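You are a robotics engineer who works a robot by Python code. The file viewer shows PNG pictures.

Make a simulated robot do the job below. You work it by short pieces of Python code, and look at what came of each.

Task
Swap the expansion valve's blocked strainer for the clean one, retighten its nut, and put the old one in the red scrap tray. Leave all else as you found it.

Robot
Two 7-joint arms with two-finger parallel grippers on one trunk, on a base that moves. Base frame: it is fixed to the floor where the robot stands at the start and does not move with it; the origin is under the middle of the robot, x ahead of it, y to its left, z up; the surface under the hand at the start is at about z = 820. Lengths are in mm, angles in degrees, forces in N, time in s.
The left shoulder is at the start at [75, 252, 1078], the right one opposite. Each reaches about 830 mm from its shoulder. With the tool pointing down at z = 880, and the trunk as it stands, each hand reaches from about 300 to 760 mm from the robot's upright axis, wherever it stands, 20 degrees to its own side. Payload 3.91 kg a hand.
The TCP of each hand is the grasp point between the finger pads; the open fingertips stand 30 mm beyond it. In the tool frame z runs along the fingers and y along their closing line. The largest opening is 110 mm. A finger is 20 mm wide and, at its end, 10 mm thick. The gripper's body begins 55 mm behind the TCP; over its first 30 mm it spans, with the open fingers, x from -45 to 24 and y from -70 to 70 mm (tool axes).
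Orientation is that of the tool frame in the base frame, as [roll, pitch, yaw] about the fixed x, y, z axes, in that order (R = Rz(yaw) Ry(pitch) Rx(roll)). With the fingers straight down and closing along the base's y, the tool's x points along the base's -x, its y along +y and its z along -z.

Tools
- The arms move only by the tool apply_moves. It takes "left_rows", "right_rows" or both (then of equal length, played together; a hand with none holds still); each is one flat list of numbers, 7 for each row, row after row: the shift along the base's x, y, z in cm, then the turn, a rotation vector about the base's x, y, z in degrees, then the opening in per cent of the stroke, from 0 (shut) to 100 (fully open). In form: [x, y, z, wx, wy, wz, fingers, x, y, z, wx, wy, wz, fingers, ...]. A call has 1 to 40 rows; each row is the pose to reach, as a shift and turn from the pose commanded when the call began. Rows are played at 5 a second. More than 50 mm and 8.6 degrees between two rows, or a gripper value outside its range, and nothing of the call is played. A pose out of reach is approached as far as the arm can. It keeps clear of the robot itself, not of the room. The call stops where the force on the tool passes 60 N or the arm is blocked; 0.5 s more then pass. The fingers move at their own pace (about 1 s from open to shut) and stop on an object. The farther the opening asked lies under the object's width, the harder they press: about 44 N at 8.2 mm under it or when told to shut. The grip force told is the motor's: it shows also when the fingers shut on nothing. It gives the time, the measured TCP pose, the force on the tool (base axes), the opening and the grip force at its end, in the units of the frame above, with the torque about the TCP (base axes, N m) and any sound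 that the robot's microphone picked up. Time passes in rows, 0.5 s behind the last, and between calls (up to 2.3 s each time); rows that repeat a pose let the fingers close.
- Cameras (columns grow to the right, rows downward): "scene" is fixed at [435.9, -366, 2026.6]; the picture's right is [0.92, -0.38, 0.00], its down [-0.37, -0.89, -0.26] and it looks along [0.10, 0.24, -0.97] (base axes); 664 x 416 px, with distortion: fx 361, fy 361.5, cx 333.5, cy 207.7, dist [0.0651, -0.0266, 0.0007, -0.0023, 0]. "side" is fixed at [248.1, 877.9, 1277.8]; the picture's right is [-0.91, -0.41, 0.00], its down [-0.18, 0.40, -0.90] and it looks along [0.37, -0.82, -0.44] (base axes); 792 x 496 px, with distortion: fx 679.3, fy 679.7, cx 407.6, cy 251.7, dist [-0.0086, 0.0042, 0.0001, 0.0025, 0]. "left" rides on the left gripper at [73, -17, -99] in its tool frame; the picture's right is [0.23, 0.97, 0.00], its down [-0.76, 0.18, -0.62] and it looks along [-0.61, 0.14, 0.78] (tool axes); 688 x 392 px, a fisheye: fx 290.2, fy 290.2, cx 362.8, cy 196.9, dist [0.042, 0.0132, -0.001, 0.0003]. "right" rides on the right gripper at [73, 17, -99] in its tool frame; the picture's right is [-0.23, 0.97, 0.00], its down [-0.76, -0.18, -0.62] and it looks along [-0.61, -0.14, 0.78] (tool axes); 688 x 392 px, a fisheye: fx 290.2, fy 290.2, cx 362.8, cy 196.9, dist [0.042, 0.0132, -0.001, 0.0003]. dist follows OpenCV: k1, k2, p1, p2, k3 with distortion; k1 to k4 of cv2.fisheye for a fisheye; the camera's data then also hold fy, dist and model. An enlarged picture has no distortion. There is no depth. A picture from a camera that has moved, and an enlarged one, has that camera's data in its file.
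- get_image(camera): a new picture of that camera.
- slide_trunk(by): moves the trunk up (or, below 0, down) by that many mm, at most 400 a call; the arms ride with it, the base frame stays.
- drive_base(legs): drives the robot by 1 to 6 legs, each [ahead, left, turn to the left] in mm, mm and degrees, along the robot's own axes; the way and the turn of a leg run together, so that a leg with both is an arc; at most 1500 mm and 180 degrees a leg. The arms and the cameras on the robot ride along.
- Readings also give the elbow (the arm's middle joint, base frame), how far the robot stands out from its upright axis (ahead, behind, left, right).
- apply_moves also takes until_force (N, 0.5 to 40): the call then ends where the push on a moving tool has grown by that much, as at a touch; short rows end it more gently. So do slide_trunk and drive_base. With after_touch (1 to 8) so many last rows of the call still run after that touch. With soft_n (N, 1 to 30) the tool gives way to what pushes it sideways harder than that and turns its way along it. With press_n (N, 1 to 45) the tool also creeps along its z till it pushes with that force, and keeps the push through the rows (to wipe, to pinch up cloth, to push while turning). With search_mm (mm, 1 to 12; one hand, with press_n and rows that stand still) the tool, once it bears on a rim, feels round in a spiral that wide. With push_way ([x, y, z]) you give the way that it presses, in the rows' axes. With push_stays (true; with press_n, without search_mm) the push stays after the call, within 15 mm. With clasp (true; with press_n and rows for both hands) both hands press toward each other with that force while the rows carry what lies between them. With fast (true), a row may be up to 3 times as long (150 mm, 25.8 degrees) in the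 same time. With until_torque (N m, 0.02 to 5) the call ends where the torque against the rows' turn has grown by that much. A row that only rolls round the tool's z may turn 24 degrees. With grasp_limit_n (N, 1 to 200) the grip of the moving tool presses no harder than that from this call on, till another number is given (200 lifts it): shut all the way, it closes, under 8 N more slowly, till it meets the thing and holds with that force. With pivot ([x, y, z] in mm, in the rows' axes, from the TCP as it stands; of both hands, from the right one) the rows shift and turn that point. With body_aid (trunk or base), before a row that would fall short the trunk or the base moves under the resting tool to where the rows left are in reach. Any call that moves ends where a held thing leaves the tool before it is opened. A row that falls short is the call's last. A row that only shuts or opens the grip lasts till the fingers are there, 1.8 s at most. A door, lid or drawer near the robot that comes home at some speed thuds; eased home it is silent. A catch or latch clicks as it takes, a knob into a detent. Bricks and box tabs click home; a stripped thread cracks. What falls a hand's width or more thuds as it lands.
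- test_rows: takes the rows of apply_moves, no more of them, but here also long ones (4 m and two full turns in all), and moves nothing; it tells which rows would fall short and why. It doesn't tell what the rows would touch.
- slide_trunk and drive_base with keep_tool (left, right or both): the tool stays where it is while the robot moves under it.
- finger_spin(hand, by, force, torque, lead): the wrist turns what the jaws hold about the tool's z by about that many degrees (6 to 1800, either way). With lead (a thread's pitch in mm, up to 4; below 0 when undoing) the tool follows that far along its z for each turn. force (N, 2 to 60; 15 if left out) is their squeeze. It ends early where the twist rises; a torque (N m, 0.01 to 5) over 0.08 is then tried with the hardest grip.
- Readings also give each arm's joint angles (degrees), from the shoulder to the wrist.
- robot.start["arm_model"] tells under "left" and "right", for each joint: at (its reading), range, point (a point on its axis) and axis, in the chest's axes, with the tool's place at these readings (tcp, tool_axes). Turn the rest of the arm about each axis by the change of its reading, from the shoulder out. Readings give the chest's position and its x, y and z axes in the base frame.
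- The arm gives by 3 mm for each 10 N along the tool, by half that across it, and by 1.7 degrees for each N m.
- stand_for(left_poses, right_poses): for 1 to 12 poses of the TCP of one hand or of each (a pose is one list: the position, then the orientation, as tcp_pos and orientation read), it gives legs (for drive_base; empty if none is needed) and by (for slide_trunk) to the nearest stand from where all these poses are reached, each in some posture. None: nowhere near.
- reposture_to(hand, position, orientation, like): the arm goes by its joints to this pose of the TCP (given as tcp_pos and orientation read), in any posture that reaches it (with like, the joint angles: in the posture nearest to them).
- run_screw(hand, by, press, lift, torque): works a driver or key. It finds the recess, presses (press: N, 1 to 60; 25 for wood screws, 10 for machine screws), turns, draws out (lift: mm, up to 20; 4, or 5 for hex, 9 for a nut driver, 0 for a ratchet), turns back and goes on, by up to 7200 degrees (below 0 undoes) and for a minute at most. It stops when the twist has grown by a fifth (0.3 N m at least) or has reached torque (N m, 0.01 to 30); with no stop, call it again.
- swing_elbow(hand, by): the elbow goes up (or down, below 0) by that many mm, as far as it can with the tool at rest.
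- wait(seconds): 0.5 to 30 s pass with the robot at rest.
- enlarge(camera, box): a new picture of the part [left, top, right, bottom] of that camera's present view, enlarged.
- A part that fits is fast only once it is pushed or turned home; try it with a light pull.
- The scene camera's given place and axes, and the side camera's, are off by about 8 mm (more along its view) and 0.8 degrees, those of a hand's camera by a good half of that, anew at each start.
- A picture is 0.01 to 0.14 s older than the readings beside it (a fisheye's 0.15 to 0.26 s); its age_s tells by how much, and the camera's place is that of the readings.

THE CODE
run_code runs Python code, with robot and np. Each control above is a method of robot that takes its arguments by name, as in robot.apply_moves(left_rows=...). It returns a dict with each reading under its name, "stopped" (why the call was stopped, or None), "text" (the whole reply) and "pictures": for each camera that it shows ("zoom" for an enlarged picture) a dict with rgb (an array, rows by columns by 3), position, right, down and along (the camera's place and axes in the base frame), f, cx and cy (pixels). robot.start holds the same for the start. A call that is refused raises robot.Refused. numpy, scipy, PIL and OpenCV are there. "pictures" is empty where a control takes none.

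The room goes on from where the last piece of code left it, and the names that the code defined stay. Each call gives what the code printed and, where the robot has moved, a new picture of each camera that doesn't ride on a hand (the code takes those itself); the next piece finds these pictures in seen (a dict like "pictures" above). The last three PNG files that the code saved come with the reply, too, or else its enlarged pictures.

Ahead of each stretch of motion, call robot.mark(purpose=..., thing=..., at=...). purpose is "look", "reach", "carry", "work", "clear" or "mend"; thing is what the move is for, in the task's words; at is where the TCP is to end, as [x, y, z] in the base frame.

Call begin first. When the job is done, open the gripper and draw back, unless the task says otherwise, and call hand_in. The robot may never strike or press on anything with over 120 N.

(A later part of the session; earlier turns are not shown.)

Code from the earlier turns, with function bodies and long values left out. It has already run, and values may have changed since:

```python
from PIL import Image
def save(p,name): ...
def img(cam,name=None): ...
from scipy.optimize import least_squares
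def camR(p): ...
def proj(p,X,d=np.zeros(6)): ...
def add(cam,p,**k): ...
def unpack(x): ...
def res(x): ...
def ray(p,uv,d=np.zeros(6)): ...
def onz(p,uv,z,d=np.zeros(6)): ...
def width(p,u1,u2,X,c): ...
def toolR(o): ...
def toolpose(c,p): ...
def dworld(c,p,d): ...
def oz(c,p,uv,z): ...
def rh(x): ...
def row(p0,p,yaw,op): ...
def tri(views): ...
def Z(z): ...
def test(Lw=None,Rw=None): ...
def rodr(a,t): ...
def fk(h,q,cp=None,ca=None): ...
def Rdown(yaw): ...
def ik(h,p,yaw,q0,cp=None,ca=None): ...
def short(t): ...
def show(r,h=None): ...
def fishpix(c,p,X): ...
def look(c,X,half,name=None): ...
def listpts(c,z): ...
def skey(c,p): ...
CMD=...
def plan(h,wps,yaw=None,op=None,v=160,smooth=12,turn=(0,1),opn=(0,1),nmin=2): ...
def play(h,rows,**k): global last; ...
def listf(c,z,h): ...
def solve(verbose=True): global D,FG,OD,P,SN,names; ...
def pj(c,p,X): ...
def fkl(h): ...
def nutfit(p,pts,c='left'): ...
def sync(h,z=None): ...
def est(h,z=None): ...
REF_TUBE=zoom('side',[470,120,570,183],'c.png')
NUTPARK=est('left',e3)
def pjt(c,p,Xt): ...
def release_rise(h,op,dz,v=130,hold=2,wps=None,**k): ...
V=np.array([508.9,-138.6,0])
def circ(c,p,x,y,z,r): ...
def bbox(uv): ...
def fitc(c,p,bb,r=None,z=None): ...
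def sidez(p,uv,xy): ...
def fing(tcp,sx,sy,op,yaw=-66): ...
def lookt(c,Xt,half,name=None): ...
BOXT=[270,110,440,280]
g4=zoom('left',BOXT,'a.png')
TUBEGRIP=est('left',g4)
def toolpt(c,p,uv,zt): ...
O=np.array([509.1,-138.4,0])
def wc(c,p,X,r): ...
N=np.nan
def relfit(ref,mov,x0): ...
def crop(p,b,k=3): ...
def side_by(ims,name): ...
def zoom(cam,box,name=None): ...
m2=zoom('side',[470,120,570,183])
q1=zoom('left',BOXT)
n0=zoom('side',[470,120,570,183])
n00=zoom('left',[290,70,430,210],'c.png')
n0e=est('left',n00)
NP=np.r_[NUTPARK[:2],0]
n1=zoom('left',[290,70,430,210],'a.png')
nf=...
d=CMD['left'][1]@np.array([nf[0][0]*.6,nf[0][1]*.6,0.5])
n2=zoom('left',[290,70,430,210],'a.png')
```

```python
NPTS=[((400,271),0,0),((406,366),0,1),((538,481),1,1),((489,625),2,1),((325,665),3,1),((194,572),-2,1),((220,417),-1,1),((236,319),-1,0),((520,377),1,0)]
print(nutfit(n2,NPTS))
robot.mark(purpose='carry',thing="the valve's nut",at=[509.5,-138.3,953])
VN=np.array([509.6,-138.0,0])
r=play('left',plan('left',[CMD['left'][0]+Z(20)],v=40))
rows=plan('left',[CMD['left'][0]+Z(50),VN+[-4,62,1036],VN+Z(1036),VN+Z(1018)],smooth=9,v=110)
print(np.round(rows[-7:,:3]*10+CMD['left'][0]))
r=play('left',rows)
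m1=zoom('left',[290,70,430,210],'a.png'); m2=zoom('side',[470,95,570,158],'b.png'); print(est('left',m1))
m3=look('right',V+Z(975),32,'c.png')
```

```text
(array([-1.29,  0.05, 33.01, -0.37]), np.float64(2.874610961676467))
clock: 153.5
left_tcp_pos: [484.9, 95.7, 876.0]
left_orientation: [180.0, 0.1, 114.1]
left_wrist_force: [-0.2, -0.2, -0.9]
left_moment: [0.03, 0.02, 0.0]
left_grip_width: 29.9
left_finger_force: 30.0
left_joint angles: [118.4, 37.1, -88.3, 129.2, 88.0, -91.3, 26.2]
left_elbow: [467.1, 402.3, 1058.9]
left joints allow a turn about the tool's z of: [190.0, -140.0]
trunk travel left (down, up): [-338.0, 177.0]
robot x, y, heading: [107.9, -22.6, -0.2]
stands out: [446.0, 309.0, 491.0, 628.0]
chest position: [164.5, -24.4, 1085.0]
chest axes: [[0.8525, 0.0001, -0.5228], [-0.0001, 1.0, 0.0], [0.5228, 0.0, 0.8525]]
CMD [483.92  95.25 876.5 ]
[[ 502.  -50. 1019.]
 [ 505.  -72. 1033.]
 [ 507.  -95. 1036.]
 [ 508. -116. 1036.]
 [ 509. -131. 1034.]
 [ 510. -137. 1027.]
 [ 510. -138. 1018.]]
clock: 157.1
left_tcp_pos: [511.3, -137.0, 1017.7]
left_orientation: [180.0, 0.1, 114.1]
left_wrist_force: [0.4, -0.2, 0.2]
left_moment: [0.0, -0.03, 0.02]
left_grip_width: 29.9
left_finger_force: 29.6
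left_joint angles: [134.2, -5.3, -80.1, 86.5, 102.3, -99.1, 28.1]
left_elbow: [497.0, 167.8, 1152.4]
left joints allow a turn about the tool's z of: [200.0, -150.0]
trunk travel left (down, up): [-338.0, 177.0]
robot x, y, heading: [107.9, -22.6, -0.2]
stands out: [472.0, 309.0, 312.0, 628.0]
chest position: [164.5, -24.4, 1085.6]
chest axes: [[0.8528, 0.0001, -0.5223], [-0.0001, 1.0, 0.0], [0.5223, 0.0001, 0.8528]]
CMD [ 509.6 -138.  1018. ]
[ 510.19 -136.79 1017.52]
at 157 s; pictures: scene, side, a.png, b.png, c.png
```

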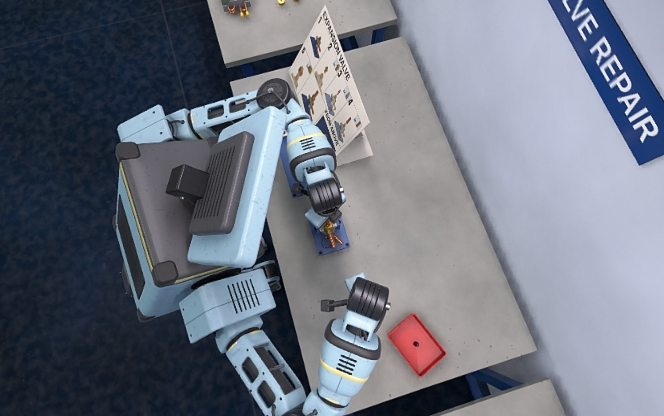

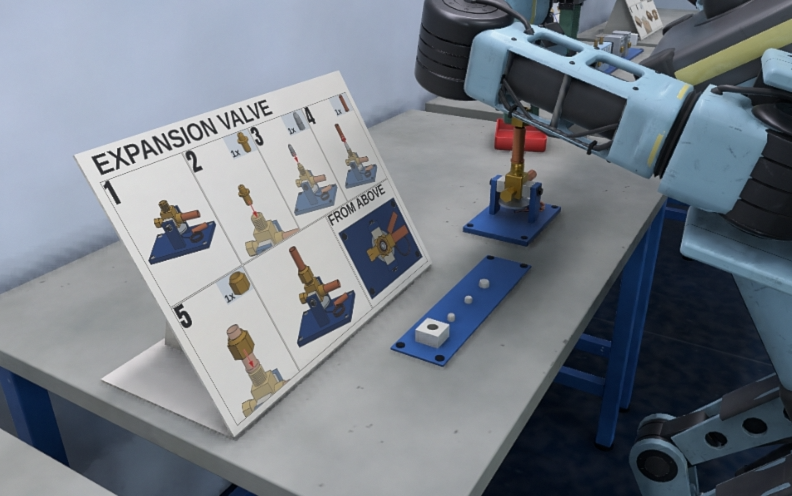

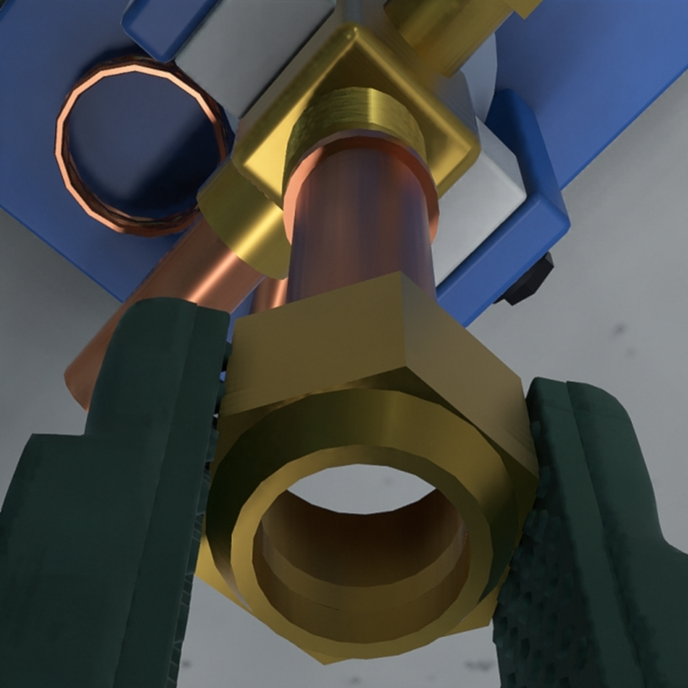

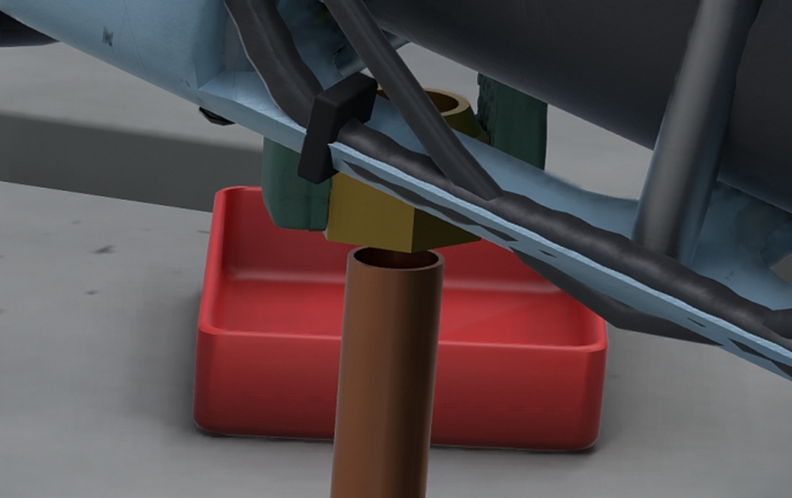

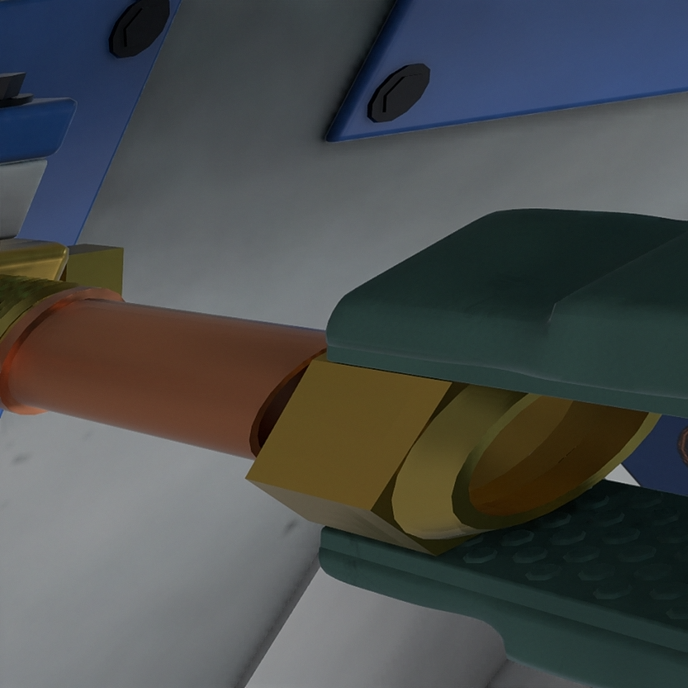

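```python
def relfit2(ref,pts,x0):
    cs=sorted({m[0] for m in pts})
    def f(x):
        r=[]
        for c,p,z,rad,bb in ref:
            o=x[4+2*cs.index(c):6+2*cs.index(c)]; e=wc(c,p,O+Z(z),rad)+o[[0,0,1,1]]-np.array(bb,float); r+=list(e[~np.isnan(e)])
        for c,p,az,top,uv in pts:
            o=x[4+2*cs.index(c):6+2*cs.index(c)]; a=np.radians(az+x[3]); r+=list(pj(c,p,x[:3]+[17.32*np.cos(a),17.32*np.sin(a),20*top])+o-uv)
        return r+list(x[4:]*0.01)
    s=least_squares(f,np.r_[x0,0,np.zeros(2*len(cs))]); print('off',s.x[:3]-O,s.x[3],'pix',cs,s.x[4:],'res',np.round(s.fun,1)); return s.x[:3]-O
ref=[('side',m2,979.5,9.5,(346.5,444,N,270)),('left',m1,927.4,11.1,(283,439.5,137,N)),('right',m3,979.5,9.5,(249,N,N,N)),('right',m3,926,11.1,(N,N,289,414))]
ps=[('side',m2,114,0,(411.5,252)),('side',m2,54,0,(326.5,240)),('side',m2,174,0,(481,240))]
pl=[('left',m1,114-60*k,t,uv) for uv,k,t in NPTS]
pr=[('right',m3,294,0,(246,479)),('right',m3,294,1,(371,511)),('right',m3,234,0,(314,359)),('right',m3,234,1,(451,382)),('right',m3,354,1,(438,555))]
o1=relfit2(ref,ps+pl+pr,O+Z(985)); relfit2(ref[:2],ps+pl,O+Z(985)); relfit2(ref[:1]+ref[2:],ps+pr,O+Z(985))
print('hole',fitc('left',m1,(253,471,463,643),z=33-26),'tube',fitc('left',n00,(270.5,439.5,303,456),z=45.7))
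```

```text
off [ -0.26   1.15 986.54] 0.5479662670610261 pix ['left', 'right', 'side'] [ 6.74 -2.39  1.58 12.87 -4.61  1.54] res [ 0.2 -0.4  3.3 -1.7 -0.5  1.2  5.4  0.   1.9 -0.5 -0.7  1.2 -1.1 -0.4 -1.4  1.  -2.6 -0.3 -1.8  5.5 -0.   2.1  1.6 -0.1  1.6 -4.5  1.  -3.4  0.5
 -1.5 -1.2  3.2 -0.2 -0.7 -0.2 -1.4 -1.3 -1.8  0.6  0.2 -1.  -1.7 -0.1  0.1 -0.   0.   0.1 -0.   0. ]
off [  0.21   0.26 985.13] 0.5049087270919043 pix ['left', 'side'] [ 8.14 -3.66 -3.6  -2.64] res [ 1.2  0.6 -0.9 -0.3  0.9 -0.1 -1.2  0.7  0.6  0.3 -1.2  0.   0.4 -0.  -1.2 -0.2  2.7 -0.1  0.2 -0.5  0.1 -1.1 -2.4 -0.6 -1.6  1.2  0.1  0.5  1.1
  0.9  0.1 -0.  -0.  -0. ]
off [ -0.08   2.23 986.35] 1.0519862648201497 pix ['right', 'side'] [-3.23 12.87 -3.41 -0.15] res [ 1.4  0.8  1.6  0.6  0.   1.9 -1.1 -0.2  0.3 -0.4 -1.4 -1.   0.1 -0.1 -0.1 -1.2 -1.7  1.   0.6 -0.6  0.4 -1.  -0.   0.1 -0.  -0. ]
hole (array([-0.64, -0.15,  9.94]), array([-0.32,  0.32,  0.38, -0.42])) tube (array([-3.33, -0.18,  9.75]), array([-0.18,  0.18,  0.19, -0.21]))
at 157 s; pictures: none, as the robot has not moved
```

```python
r=play('left',[[0,-.06*min(1,(i+1)/2),-z/10,0,0,0,0] for i,z in enumerate((1.5,4,7,10,13,16,19,21))],until_force=4)
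m1=zoom('left',[290,70,430,210],'a.png'); m2=zoom('side',[470,110,570,173],'b.png'); print(est('left',m1))
m3=look('right',V+Z(962),32,'c.png')
```

```text
clock: 159.2
left_tcp_pos: [510.4, -138.6, 995.5]
left_orientation: [180.0, 0.1, 114.2]
left_wrist_force: [0.2, -0.2, -0.7]
left_moment: [0.0, -0.01, 0.02]
left_grip_width: 29.9
left_finger_force: 29.1
left_joint angles: [133.2, -5.0, -82.5, 87.8, 101.4, -96.6, 28.5]
left_elbow: [503.4, 168.7, 1144.6]
left joints allow a turn about the tool's z of: [200.0, -160.0]
trunk travel left (down, up): [-338.0, 177.0]
robot x, y, heading: [107.9, -22.6, -0.2]
stands out: [473.0, 309.0, 312.0, 628.0]
chest position: [164.5, -24.4, 1084.8]
chest axes: [[0.8523, 0.0, -0.523], [-0.0001, 1.0, 0.0], [0.523, 0.0001, 0.8523]]
CMD [ 509.6 -138.6  997. ]
[ 510.29 -138.19  995.89]
at 159 s; pictures: scene, side, a.png, b.png, c.png
```

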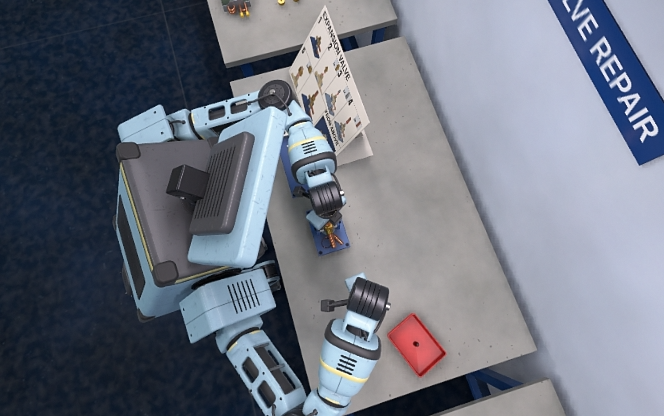

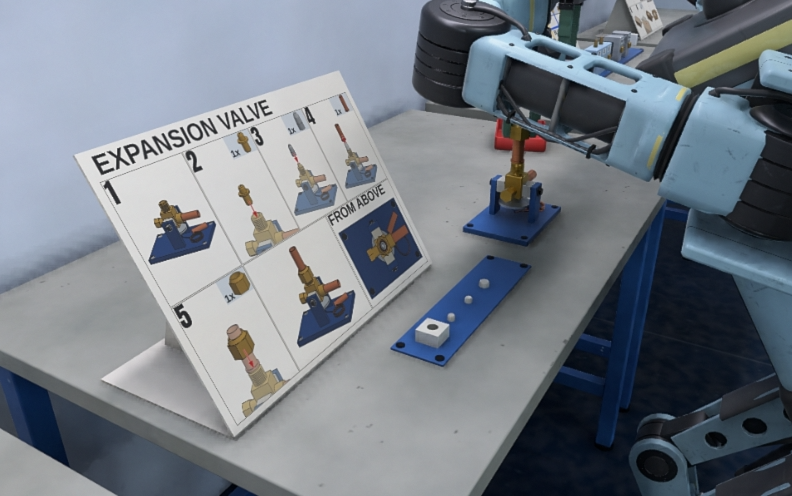

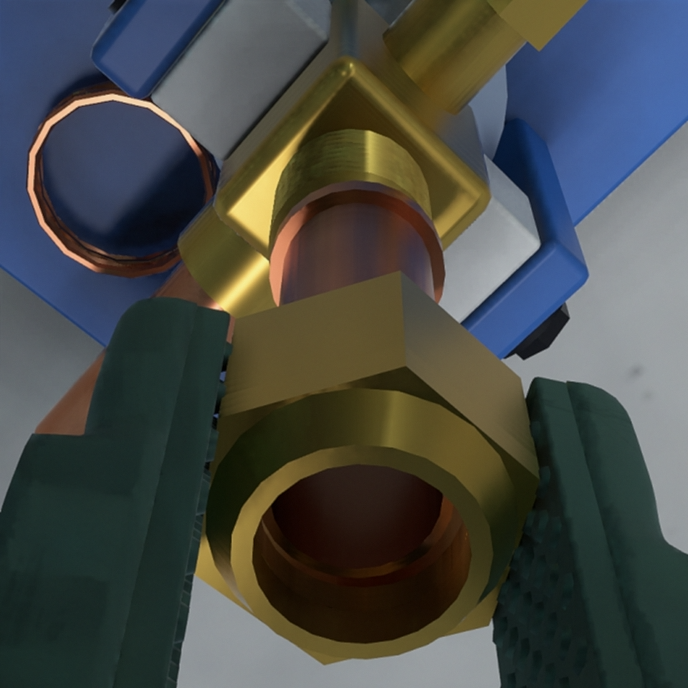

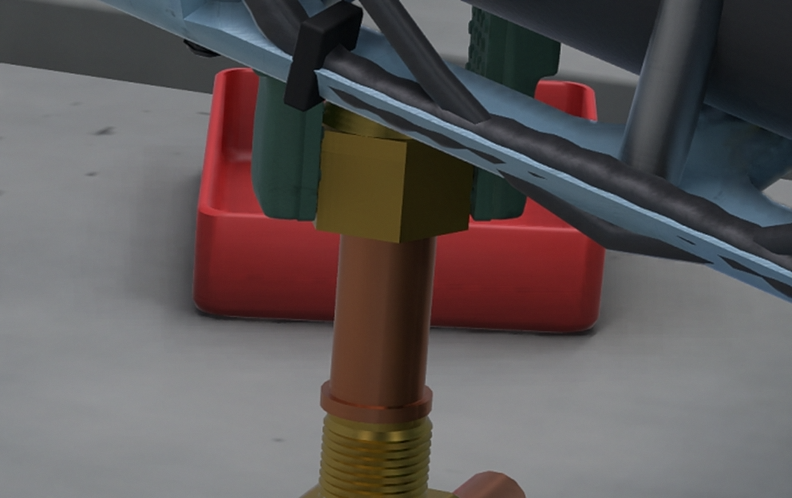

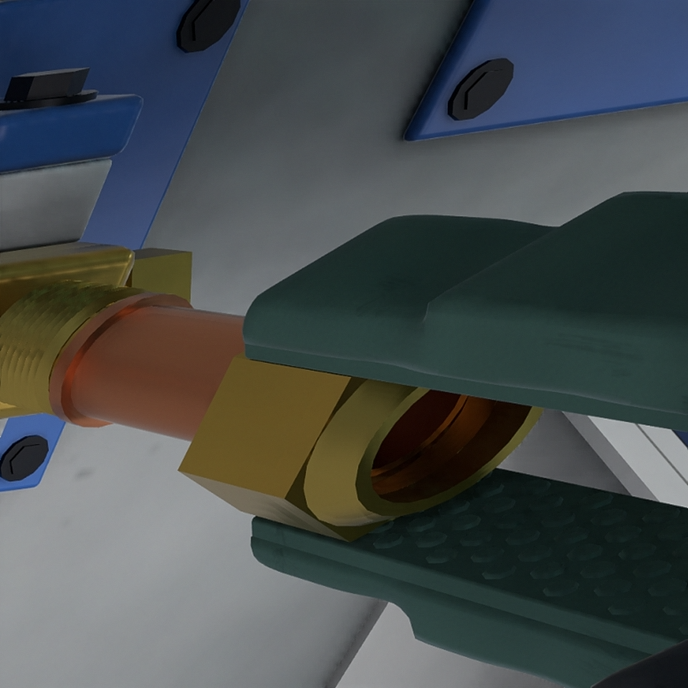

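```python
ref=[('side',m2,924.7,11.1,(320,432.5,N,422)),('side',m2,961,9.5,(340.5,437,N,N)),('left',m1,927.4,11.1,(270,444,190,N)),('left',m1,979.5,8.3,(N,N,N,571)),('right',m3,924.7,11.1,(49,N,N,N)),('right',m3,926,11.1,(N,N,294,427))]
ps=[('side',m2,114,0,(400,242.5)),('side',m2,54,0,(316,231)),('side',m2,174,0,(468,230)),('side',m2,114,1,(405.5,141))]
pl=[('left',m1,114-60*k,t,uv) for uv,k,t in NPTS]
pr=[('right',m3,294,0,(178,470)),('right',m3,294,1,(286,499)),('right',m3,234,0,(234,357)),('right',m3,234,1,(351,377)),('right',m3,354,1,(349,541))]
o1=relfit2(ref,ps+pl+pr,O+Z(963)); o2=relfit2(ref[:4],ps+pl,O+Z(963))
c=-(o1[:2]+o2[:2])/2
if np.hypot(*c)<1.0:
    c=c*.7
    r=play('left',[[c[0]/10,c[1]/10,-z/10,0,0,0,0] for i,z in enumerate((1,2.5,4,6,8.5,11.5,15,19,23,27,30,32))],until_force=4)
    m1=zoom('left',[290,70,430,210],'a.png'); m2=zoom('side',[470,120,570,183],'b.png'); print(est('left',m1))
    m3=look('right',V+Z(945),32,'c.png')
```

```text
off [  0.96  -0.18 963.37] 0.5324449199603645 pix ['left', 'right', 'side'] [ 2.09  9.64 -1.5  11.26 -3.84 -0.84] res [ 0.8 -1.2 -1.6  0.6  0.1 -0.4  0.3  1.2 -1.9  1.2 -0.2 -0.  -1.3  0.4  0.5 -1.2 -0.3 -0.4  0.8  2.8  0.4 -0.4 -0.4 -1.9  3.7 -0.6  0.5  0.5 -0.2
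  0.4 -2.9  0.  -1.6  0.2 -0.6  0.7  1.2  1.6 -0.3  1.  -2.1 -0.5 -0.4 -0.2 -0.1 -1.   1.6  0.9  0.   0.1 -0.   0.1 -0.  -0. ]
off [  1.05  -0.35 963.12] 0.5648237206516629 pix ['left', 'side'] [ 2.34  9.39 -3.7  -1.62] res [ 0.9 -1.  -2.4  0.7  0.3 -0.2  0.5  1.  -2.2 -1.4  0.6  0.4 -1.  -0.5 -0.3  0.7  3.   0.2  0.1 -0.7 -1.6  3.2 -0.6  0.3  0.1  0.  -0.  -2.5 -0.1
 -1.3  0.5 -0.4  1.2  0.9  1.7  0.   0.1 -0.  -0. ]
at 159 s; pictures: none, as the robot has not moved
```

```python
r=play('left',[[-.11,.02,-z/10,0,0,0,0] for i,z in enumerate((.5,1.5,3,5,8,11.5,15,19,23,27,30,32))],until_force=4)
m1=zoom('left',[290,70,430,210],'a.png'); m2=zoom('side',[470,120,570,183],'b.png'); print(est('left',m1))
m3=look('right',V+Z(945),32,'c.png')
```

```text
clock: 160.4
left_tcp_pos: [510.2, -137.8, 995.6]
left_orientation: [180.0, 0.1, 114.1]
left_wrist_force: [-0.3, -1.0, 0.6]
left_moment: [0.03, -0.03, 0.0]
left_grip_width: 29.9
left_finger_force: 29.4
left_joint angles: [133.1, -5.1, -82.5, 87.9, 101.3, -96.7, 28.7]
left_elbow: [503.4, 168.7, 1144.6]
left joints allow a turn about the tool's z of: [200.0, -160.0]
trunk travel left (down, up): [-337.0, 177.0]
robot x, y, heading: [107.9, -22.6, -0.2]
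stands out: [473.0, 309.0, 312.0, 628.0]
chest position: [164.4, -24.4, 1084.8]
chest axes: [[0.8524, 0.0, -0.5229], [-0.0001, 1.0, 0.0], [0.5229, 0.0001, 0.8524]]
stopped in row 4 (left hand): the force on the tool changed by as much as was asked; the commanded pose now lies on the row's line, as far along as the tool got
CMD [ 510.2 -137.8  995.6]
[ 509.42 -137.79  995.7 ]
at 160 s; pictures: scene, side, a.png, b.png, c.png
```

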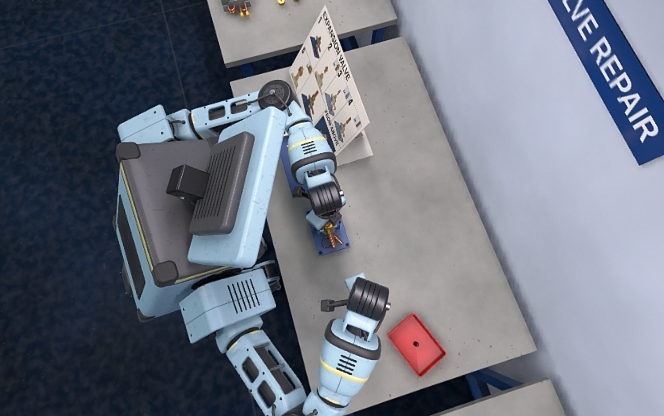

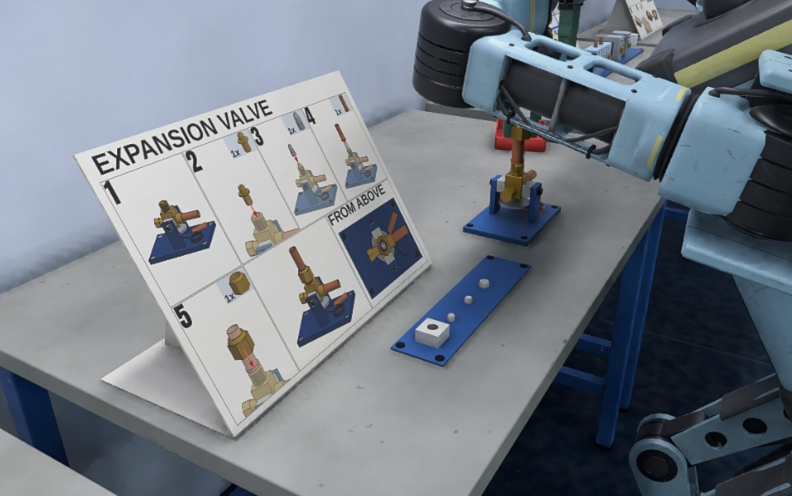

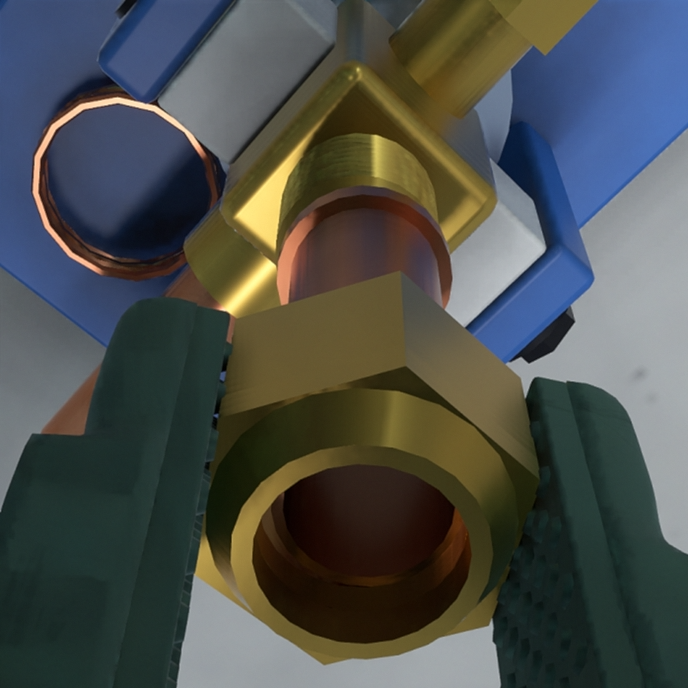

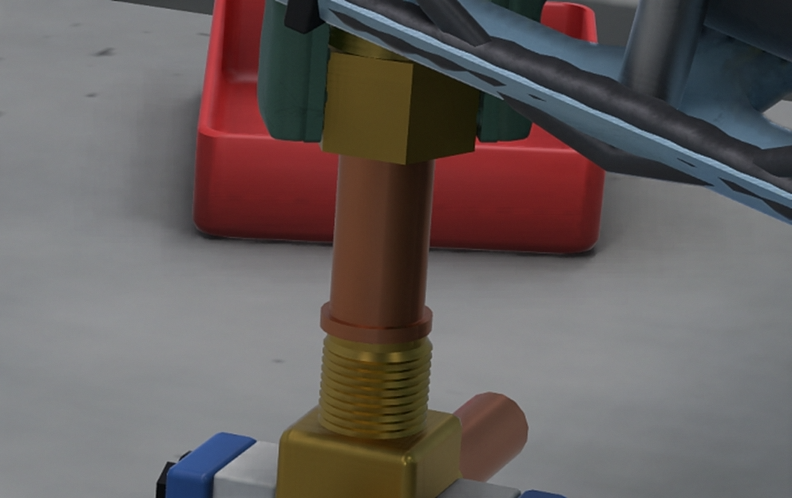

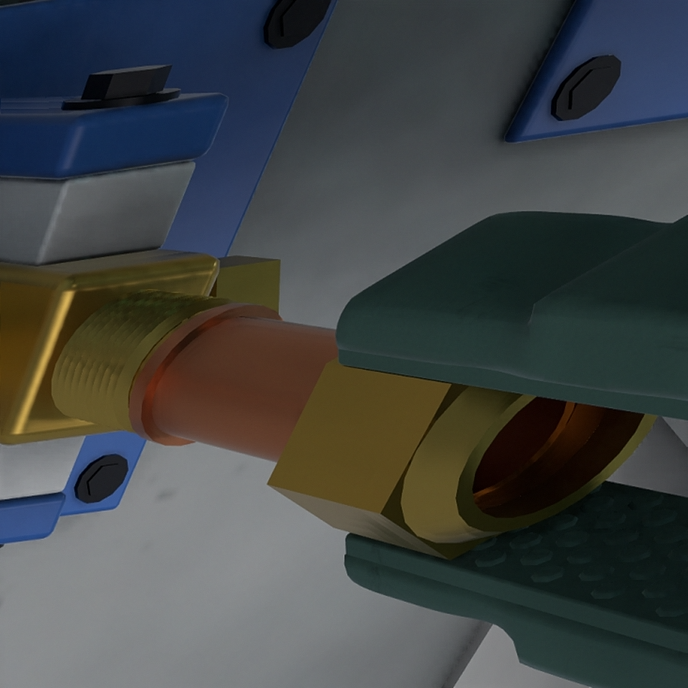

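```python
w1=zoom('left',[335,140,400,205],'a.png')
def bright(im,g=.6): return Image.fromarray((255*(np.asarray(im)/255.)**g).astype(np.uint8))
bright(Image.open('a.png')).save('a.png')
side_by([bright(crop(p,(230,440,500,670),3)) for p in (n2,ref[2][1])],'b.png')
w2=look('right',V+Z(988),14,'c.png'); bright(Image.open('c.png')).save('c.png')
```

```text
at 160 s; pictures: a.png, b.png, c.png
```

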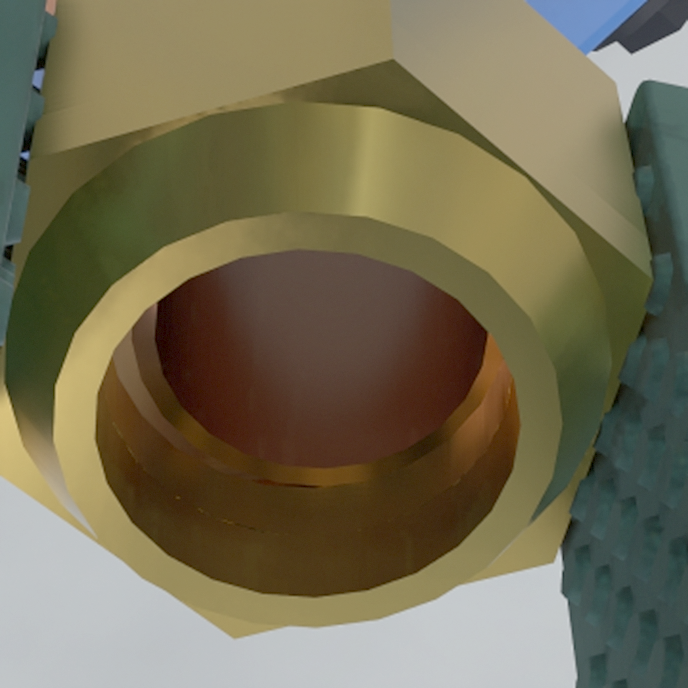

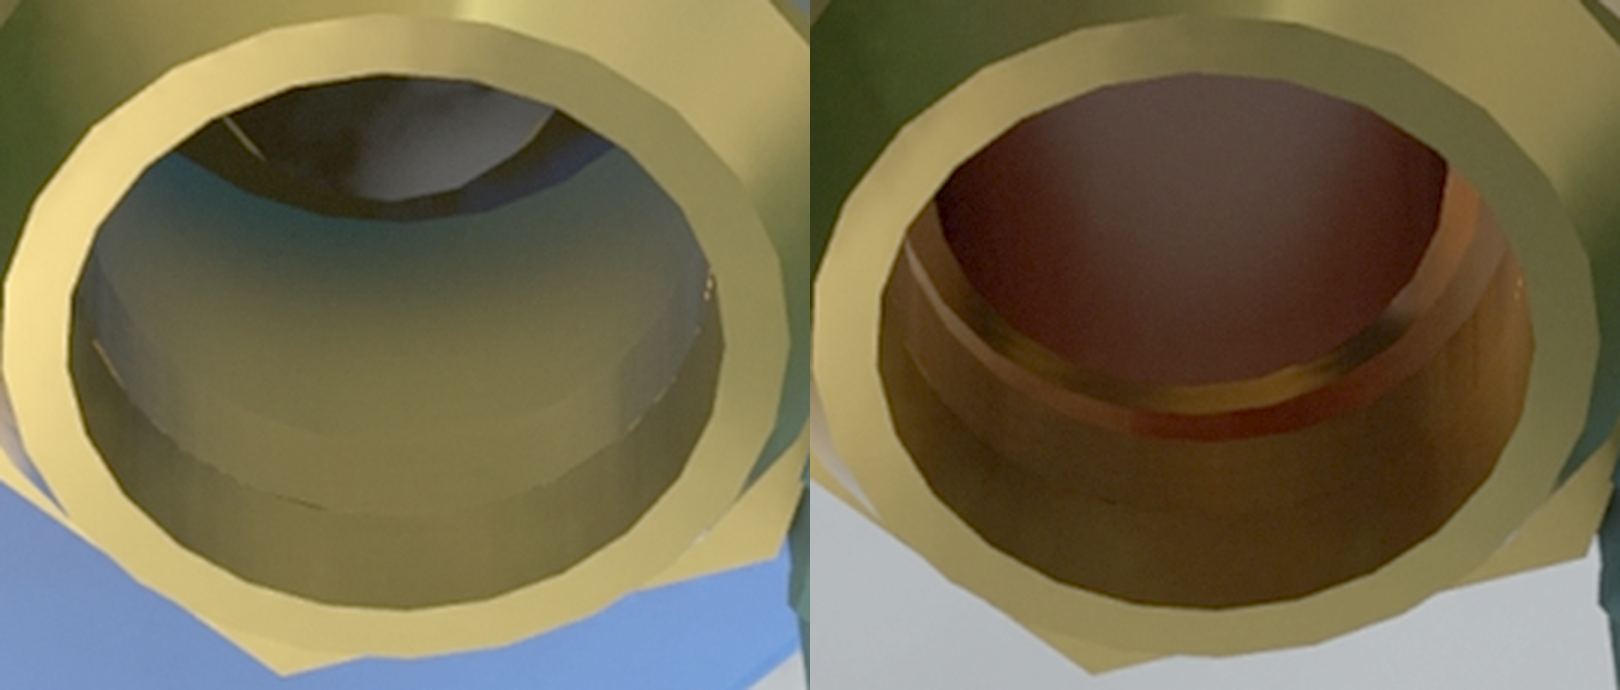

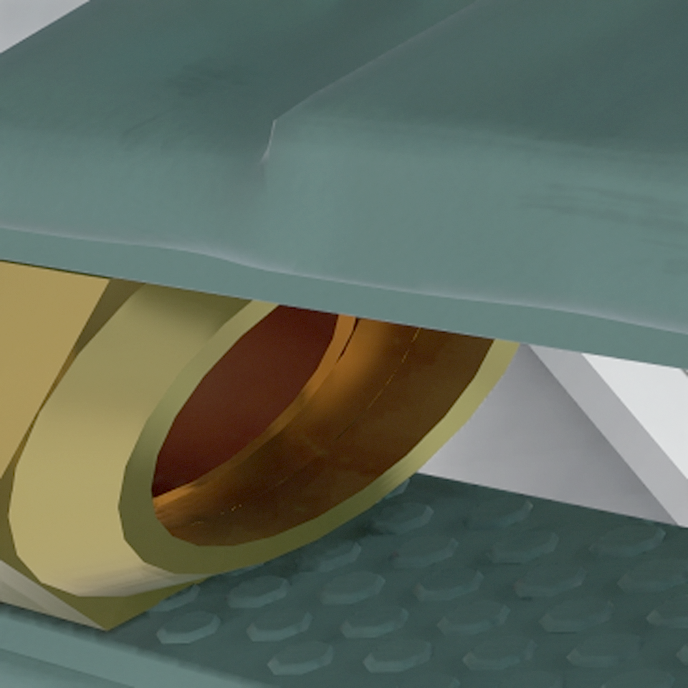

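```python
robot.mark(purpose='mend',thing="the valve's nut",at=[509.5,-138,997])
CMD['left'][0]=est('left',m1)
r=play('left',[[.01,0,.06,0,0,0,0],[.02,0,.12,0,0,0,0]])
def nutlook():
    global w1,m1,m2
    w1=zoom('left',[335,140,400,205],'a.png'); bright(Image.open('a.png')).save('a.png')
    m1=zoom('left',[290,70,430,210],'c.png'); m2=zoom('side',[470,120,570,183]); side_by([crop(p,(280,20,500,440),2) for p in (n0,m2)],'b.png'); print(est('left',m1))
nutlook()
```

```text
clock: 161.1
left_tcp_pos: [508.9, -137.7, 998.2]
left_orientation: [180.0, 0.1, 114.1]
left_wrist_force: [-0.3, 0.5, -0.1]
left_moment: [0.05, 0.0, 0.01]
left_grip_width: 29.9
left_finger_force: 29.8
left_joint angles: [133.2, -5.1, -82.3, 87.8, 101.4, -96.8, 28.6]
left_elbow: [503.4, 168.7, 1144.6]
left joints allow a turn about the tool's z of: [200.0, -160.0]
trunk travel left (down, up): [-337.0, 177.0]
robot x, y, heading: [107.9, -22.6, -0.2]
stands out: [473.0, 309.0, 312.0, 628.0]
chest position: [164.5, -24.4, 1084.8]
chest axes: [[0.8523, 0.0001, -0.523], [-0.0001, 1.0, 0.0], [0.523, 0.0, 0.8523]]
CMD [ 509.62 -137.79  996.9 ]
[ 509.19 -137.78  997.81]
at 161 s; pictures: scene, side, a.png, c.png, b.png
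```

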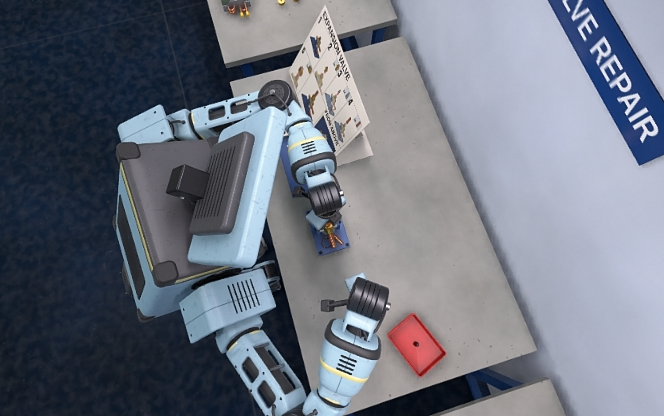

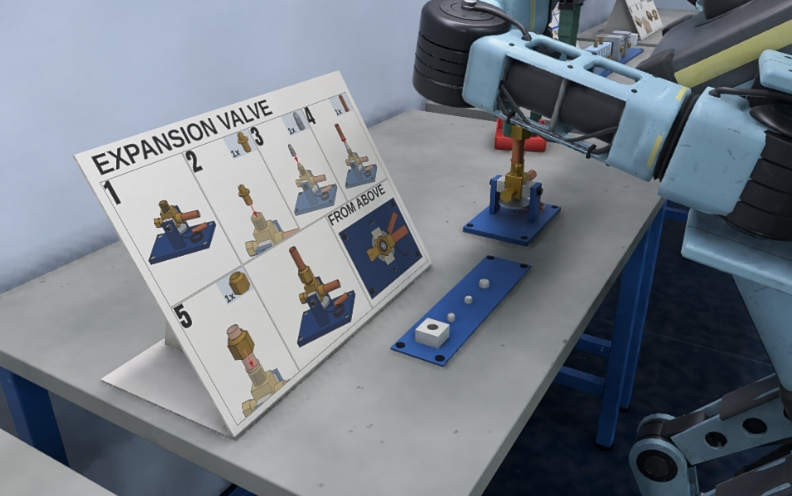

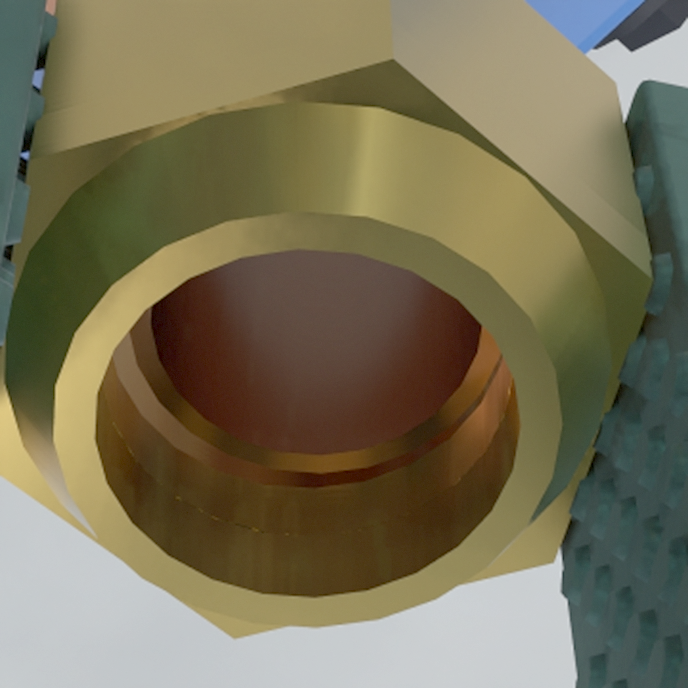

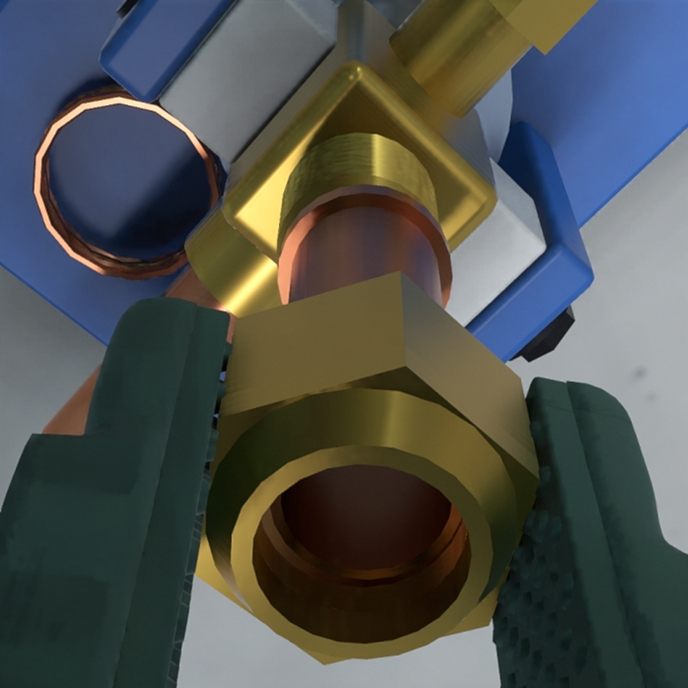

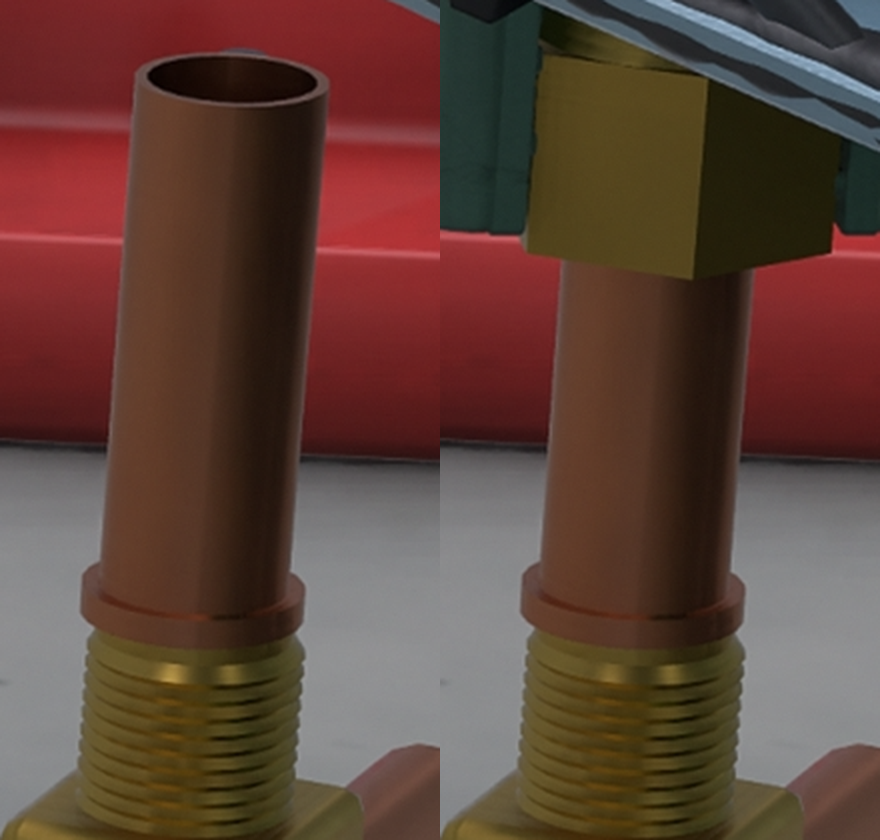

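```python
robot.mark(purpose='carry',thing="the valve's nut",at=[509.5,-138.3,953])
r=play('left',[[.045,.005,-z/10,0,0,0,0] for i,z in enumerate((0,.3,.8,1.4,2,3,4,5.5,7,9,11,13))],until_force=3)
nutlook()
```

```text
clock: 163.8
left_tcp_pos: [510.0, -135.8, 985.4]
left_orientation: [180.0, 0.1, 114.1]
left_wrist_force: [0.2, 0.3, -0.2]
left_moment: [0.01, 0.0, -0.02]
left_grip_width: 29.9
left_finger_force: 29.5
left_joint angles: [132.0, -4.7, -83.2, 88.8, 100.4, -95.9, 29.0]
left_elbow: [503.2, 169.3, 1137.8]
left joints allow a turn about the tool's z of: [200.0, -160.0]
trunk travel left (down, up): [-337.0, 177.0]
robot x, y, heading: [107.9, -22.6, -0.2]
stands out: [473.0, 309.0, 311.0, 628.0]
chest position: [164.6, -24.4, 1084.8]
chest axes: [[0.8523, 0.0, -0.5231], [-0.0001, 1.0, 0.0], [0.5231, 0.0001, 0.8523]]
CMD [ 510.07 -137.74  983.9 ]
[ 509.74 -136.39  985.45]
at 164 s; pictures: scene, side, a.png, c.png, b.png
```

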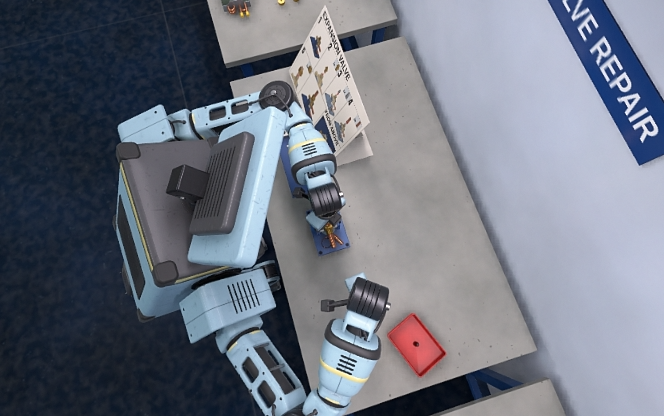

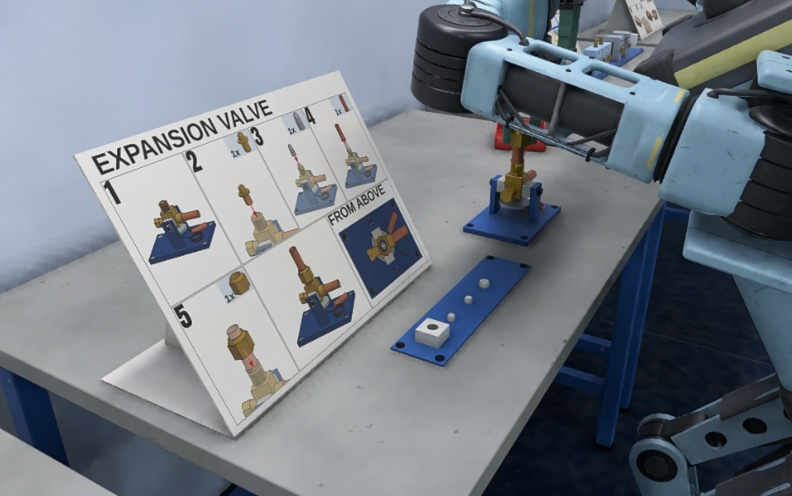

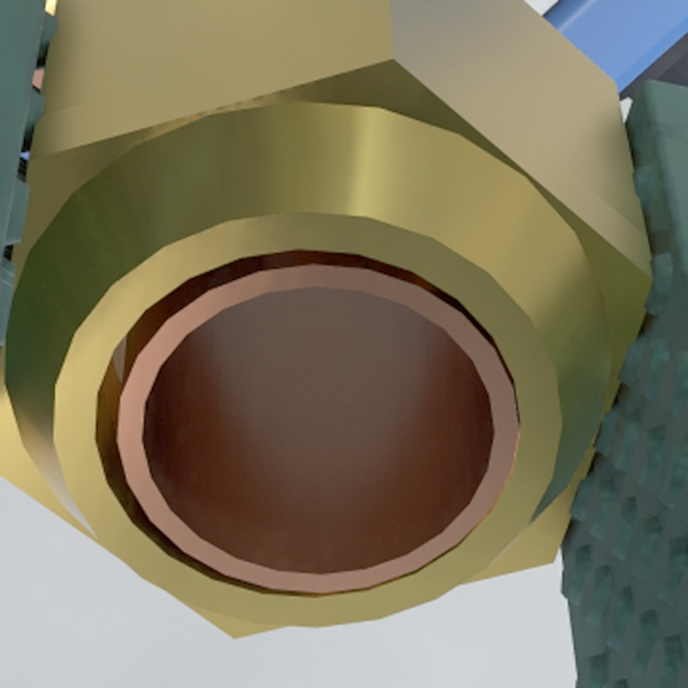

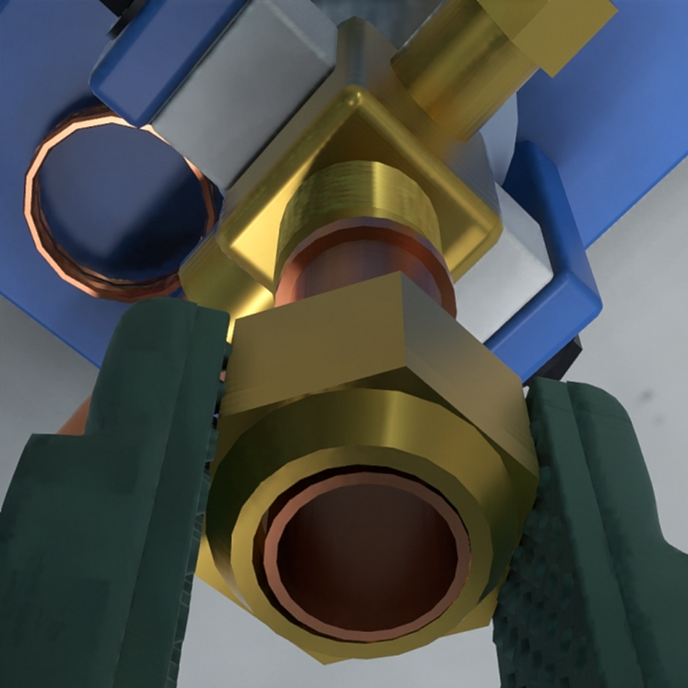

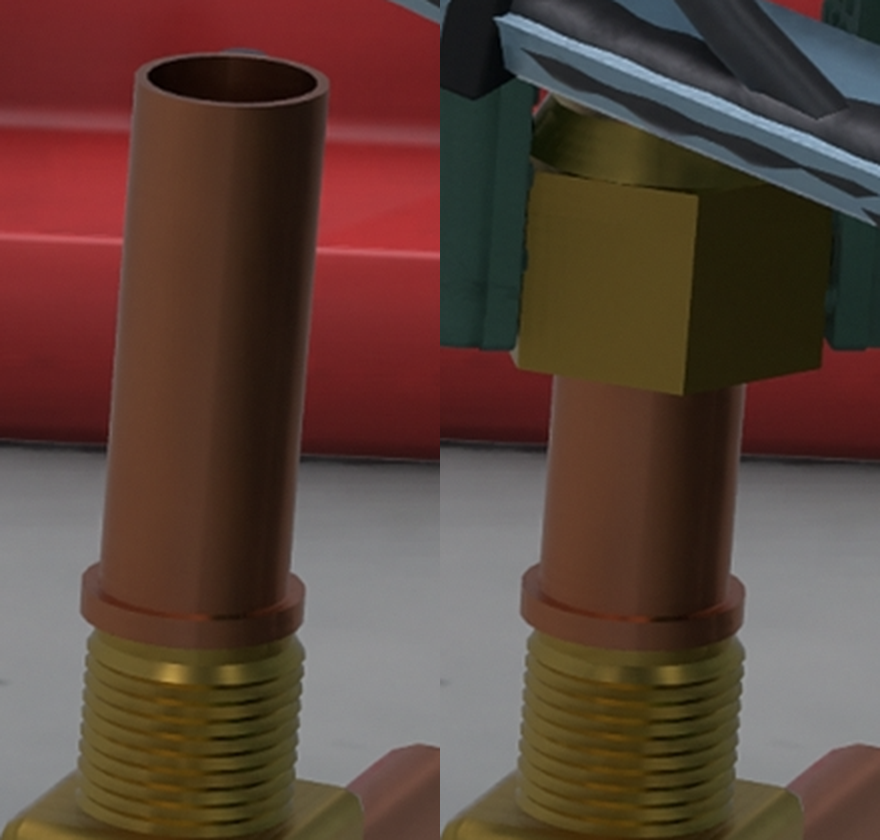

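```python
r=play('left',[[0.0,-.03,-z/10,0,0,0,0] for i,z in enumerate((2,5,9,13,17,20,23,25,26.5,28,29.5,31,32.5,34,35.5,37,38.5))],until_force=4)
nutlook()
```

```text
clock: 167.5
left_tcp_pos: [507.9, -137.8, 951.2]
left_orientation: [-179.9, 0.1, 114.1]
left_wrist_force: [0.0, -1.1, -1.1]
left_moment: [0.01, 0.01, 0.01]
left_grip_width: 30.0
left_finger_force: 26.1
left_joint angles: [128.8, -4.7, -85.6, 90.1, 97.3, -93.7, 29.6]
left_elbow: [508.8, 170.6, 1115.9]
left joints allow a turn about the tool's z of: [200.0, -150.0]
trunk travel left (down, up): [-337.0, 177.0]
robot x, y, heading: [107.9, -22.6, -0.2]
stands out: [473.0, 309.0, 311.0, 628.0]
chest position: [164.4, -24.5, 1084.8]
chest axes: [[0.8524, 0.0001, -0.523], [-0.0001, 1.0, 0.0], [0.523, 0.0, 0.8524]]
stopped in row 16 (left hand): the force on the tool changed by as much as was asked; the commanded pose now lies on the row's line, as far along as the tool got
CMD [ 507.9 -137.8  951.2]
[ 508.77 -138.12  951.56]
at 168 s; pictures: scene, side, a.png, c.png, b.png
```

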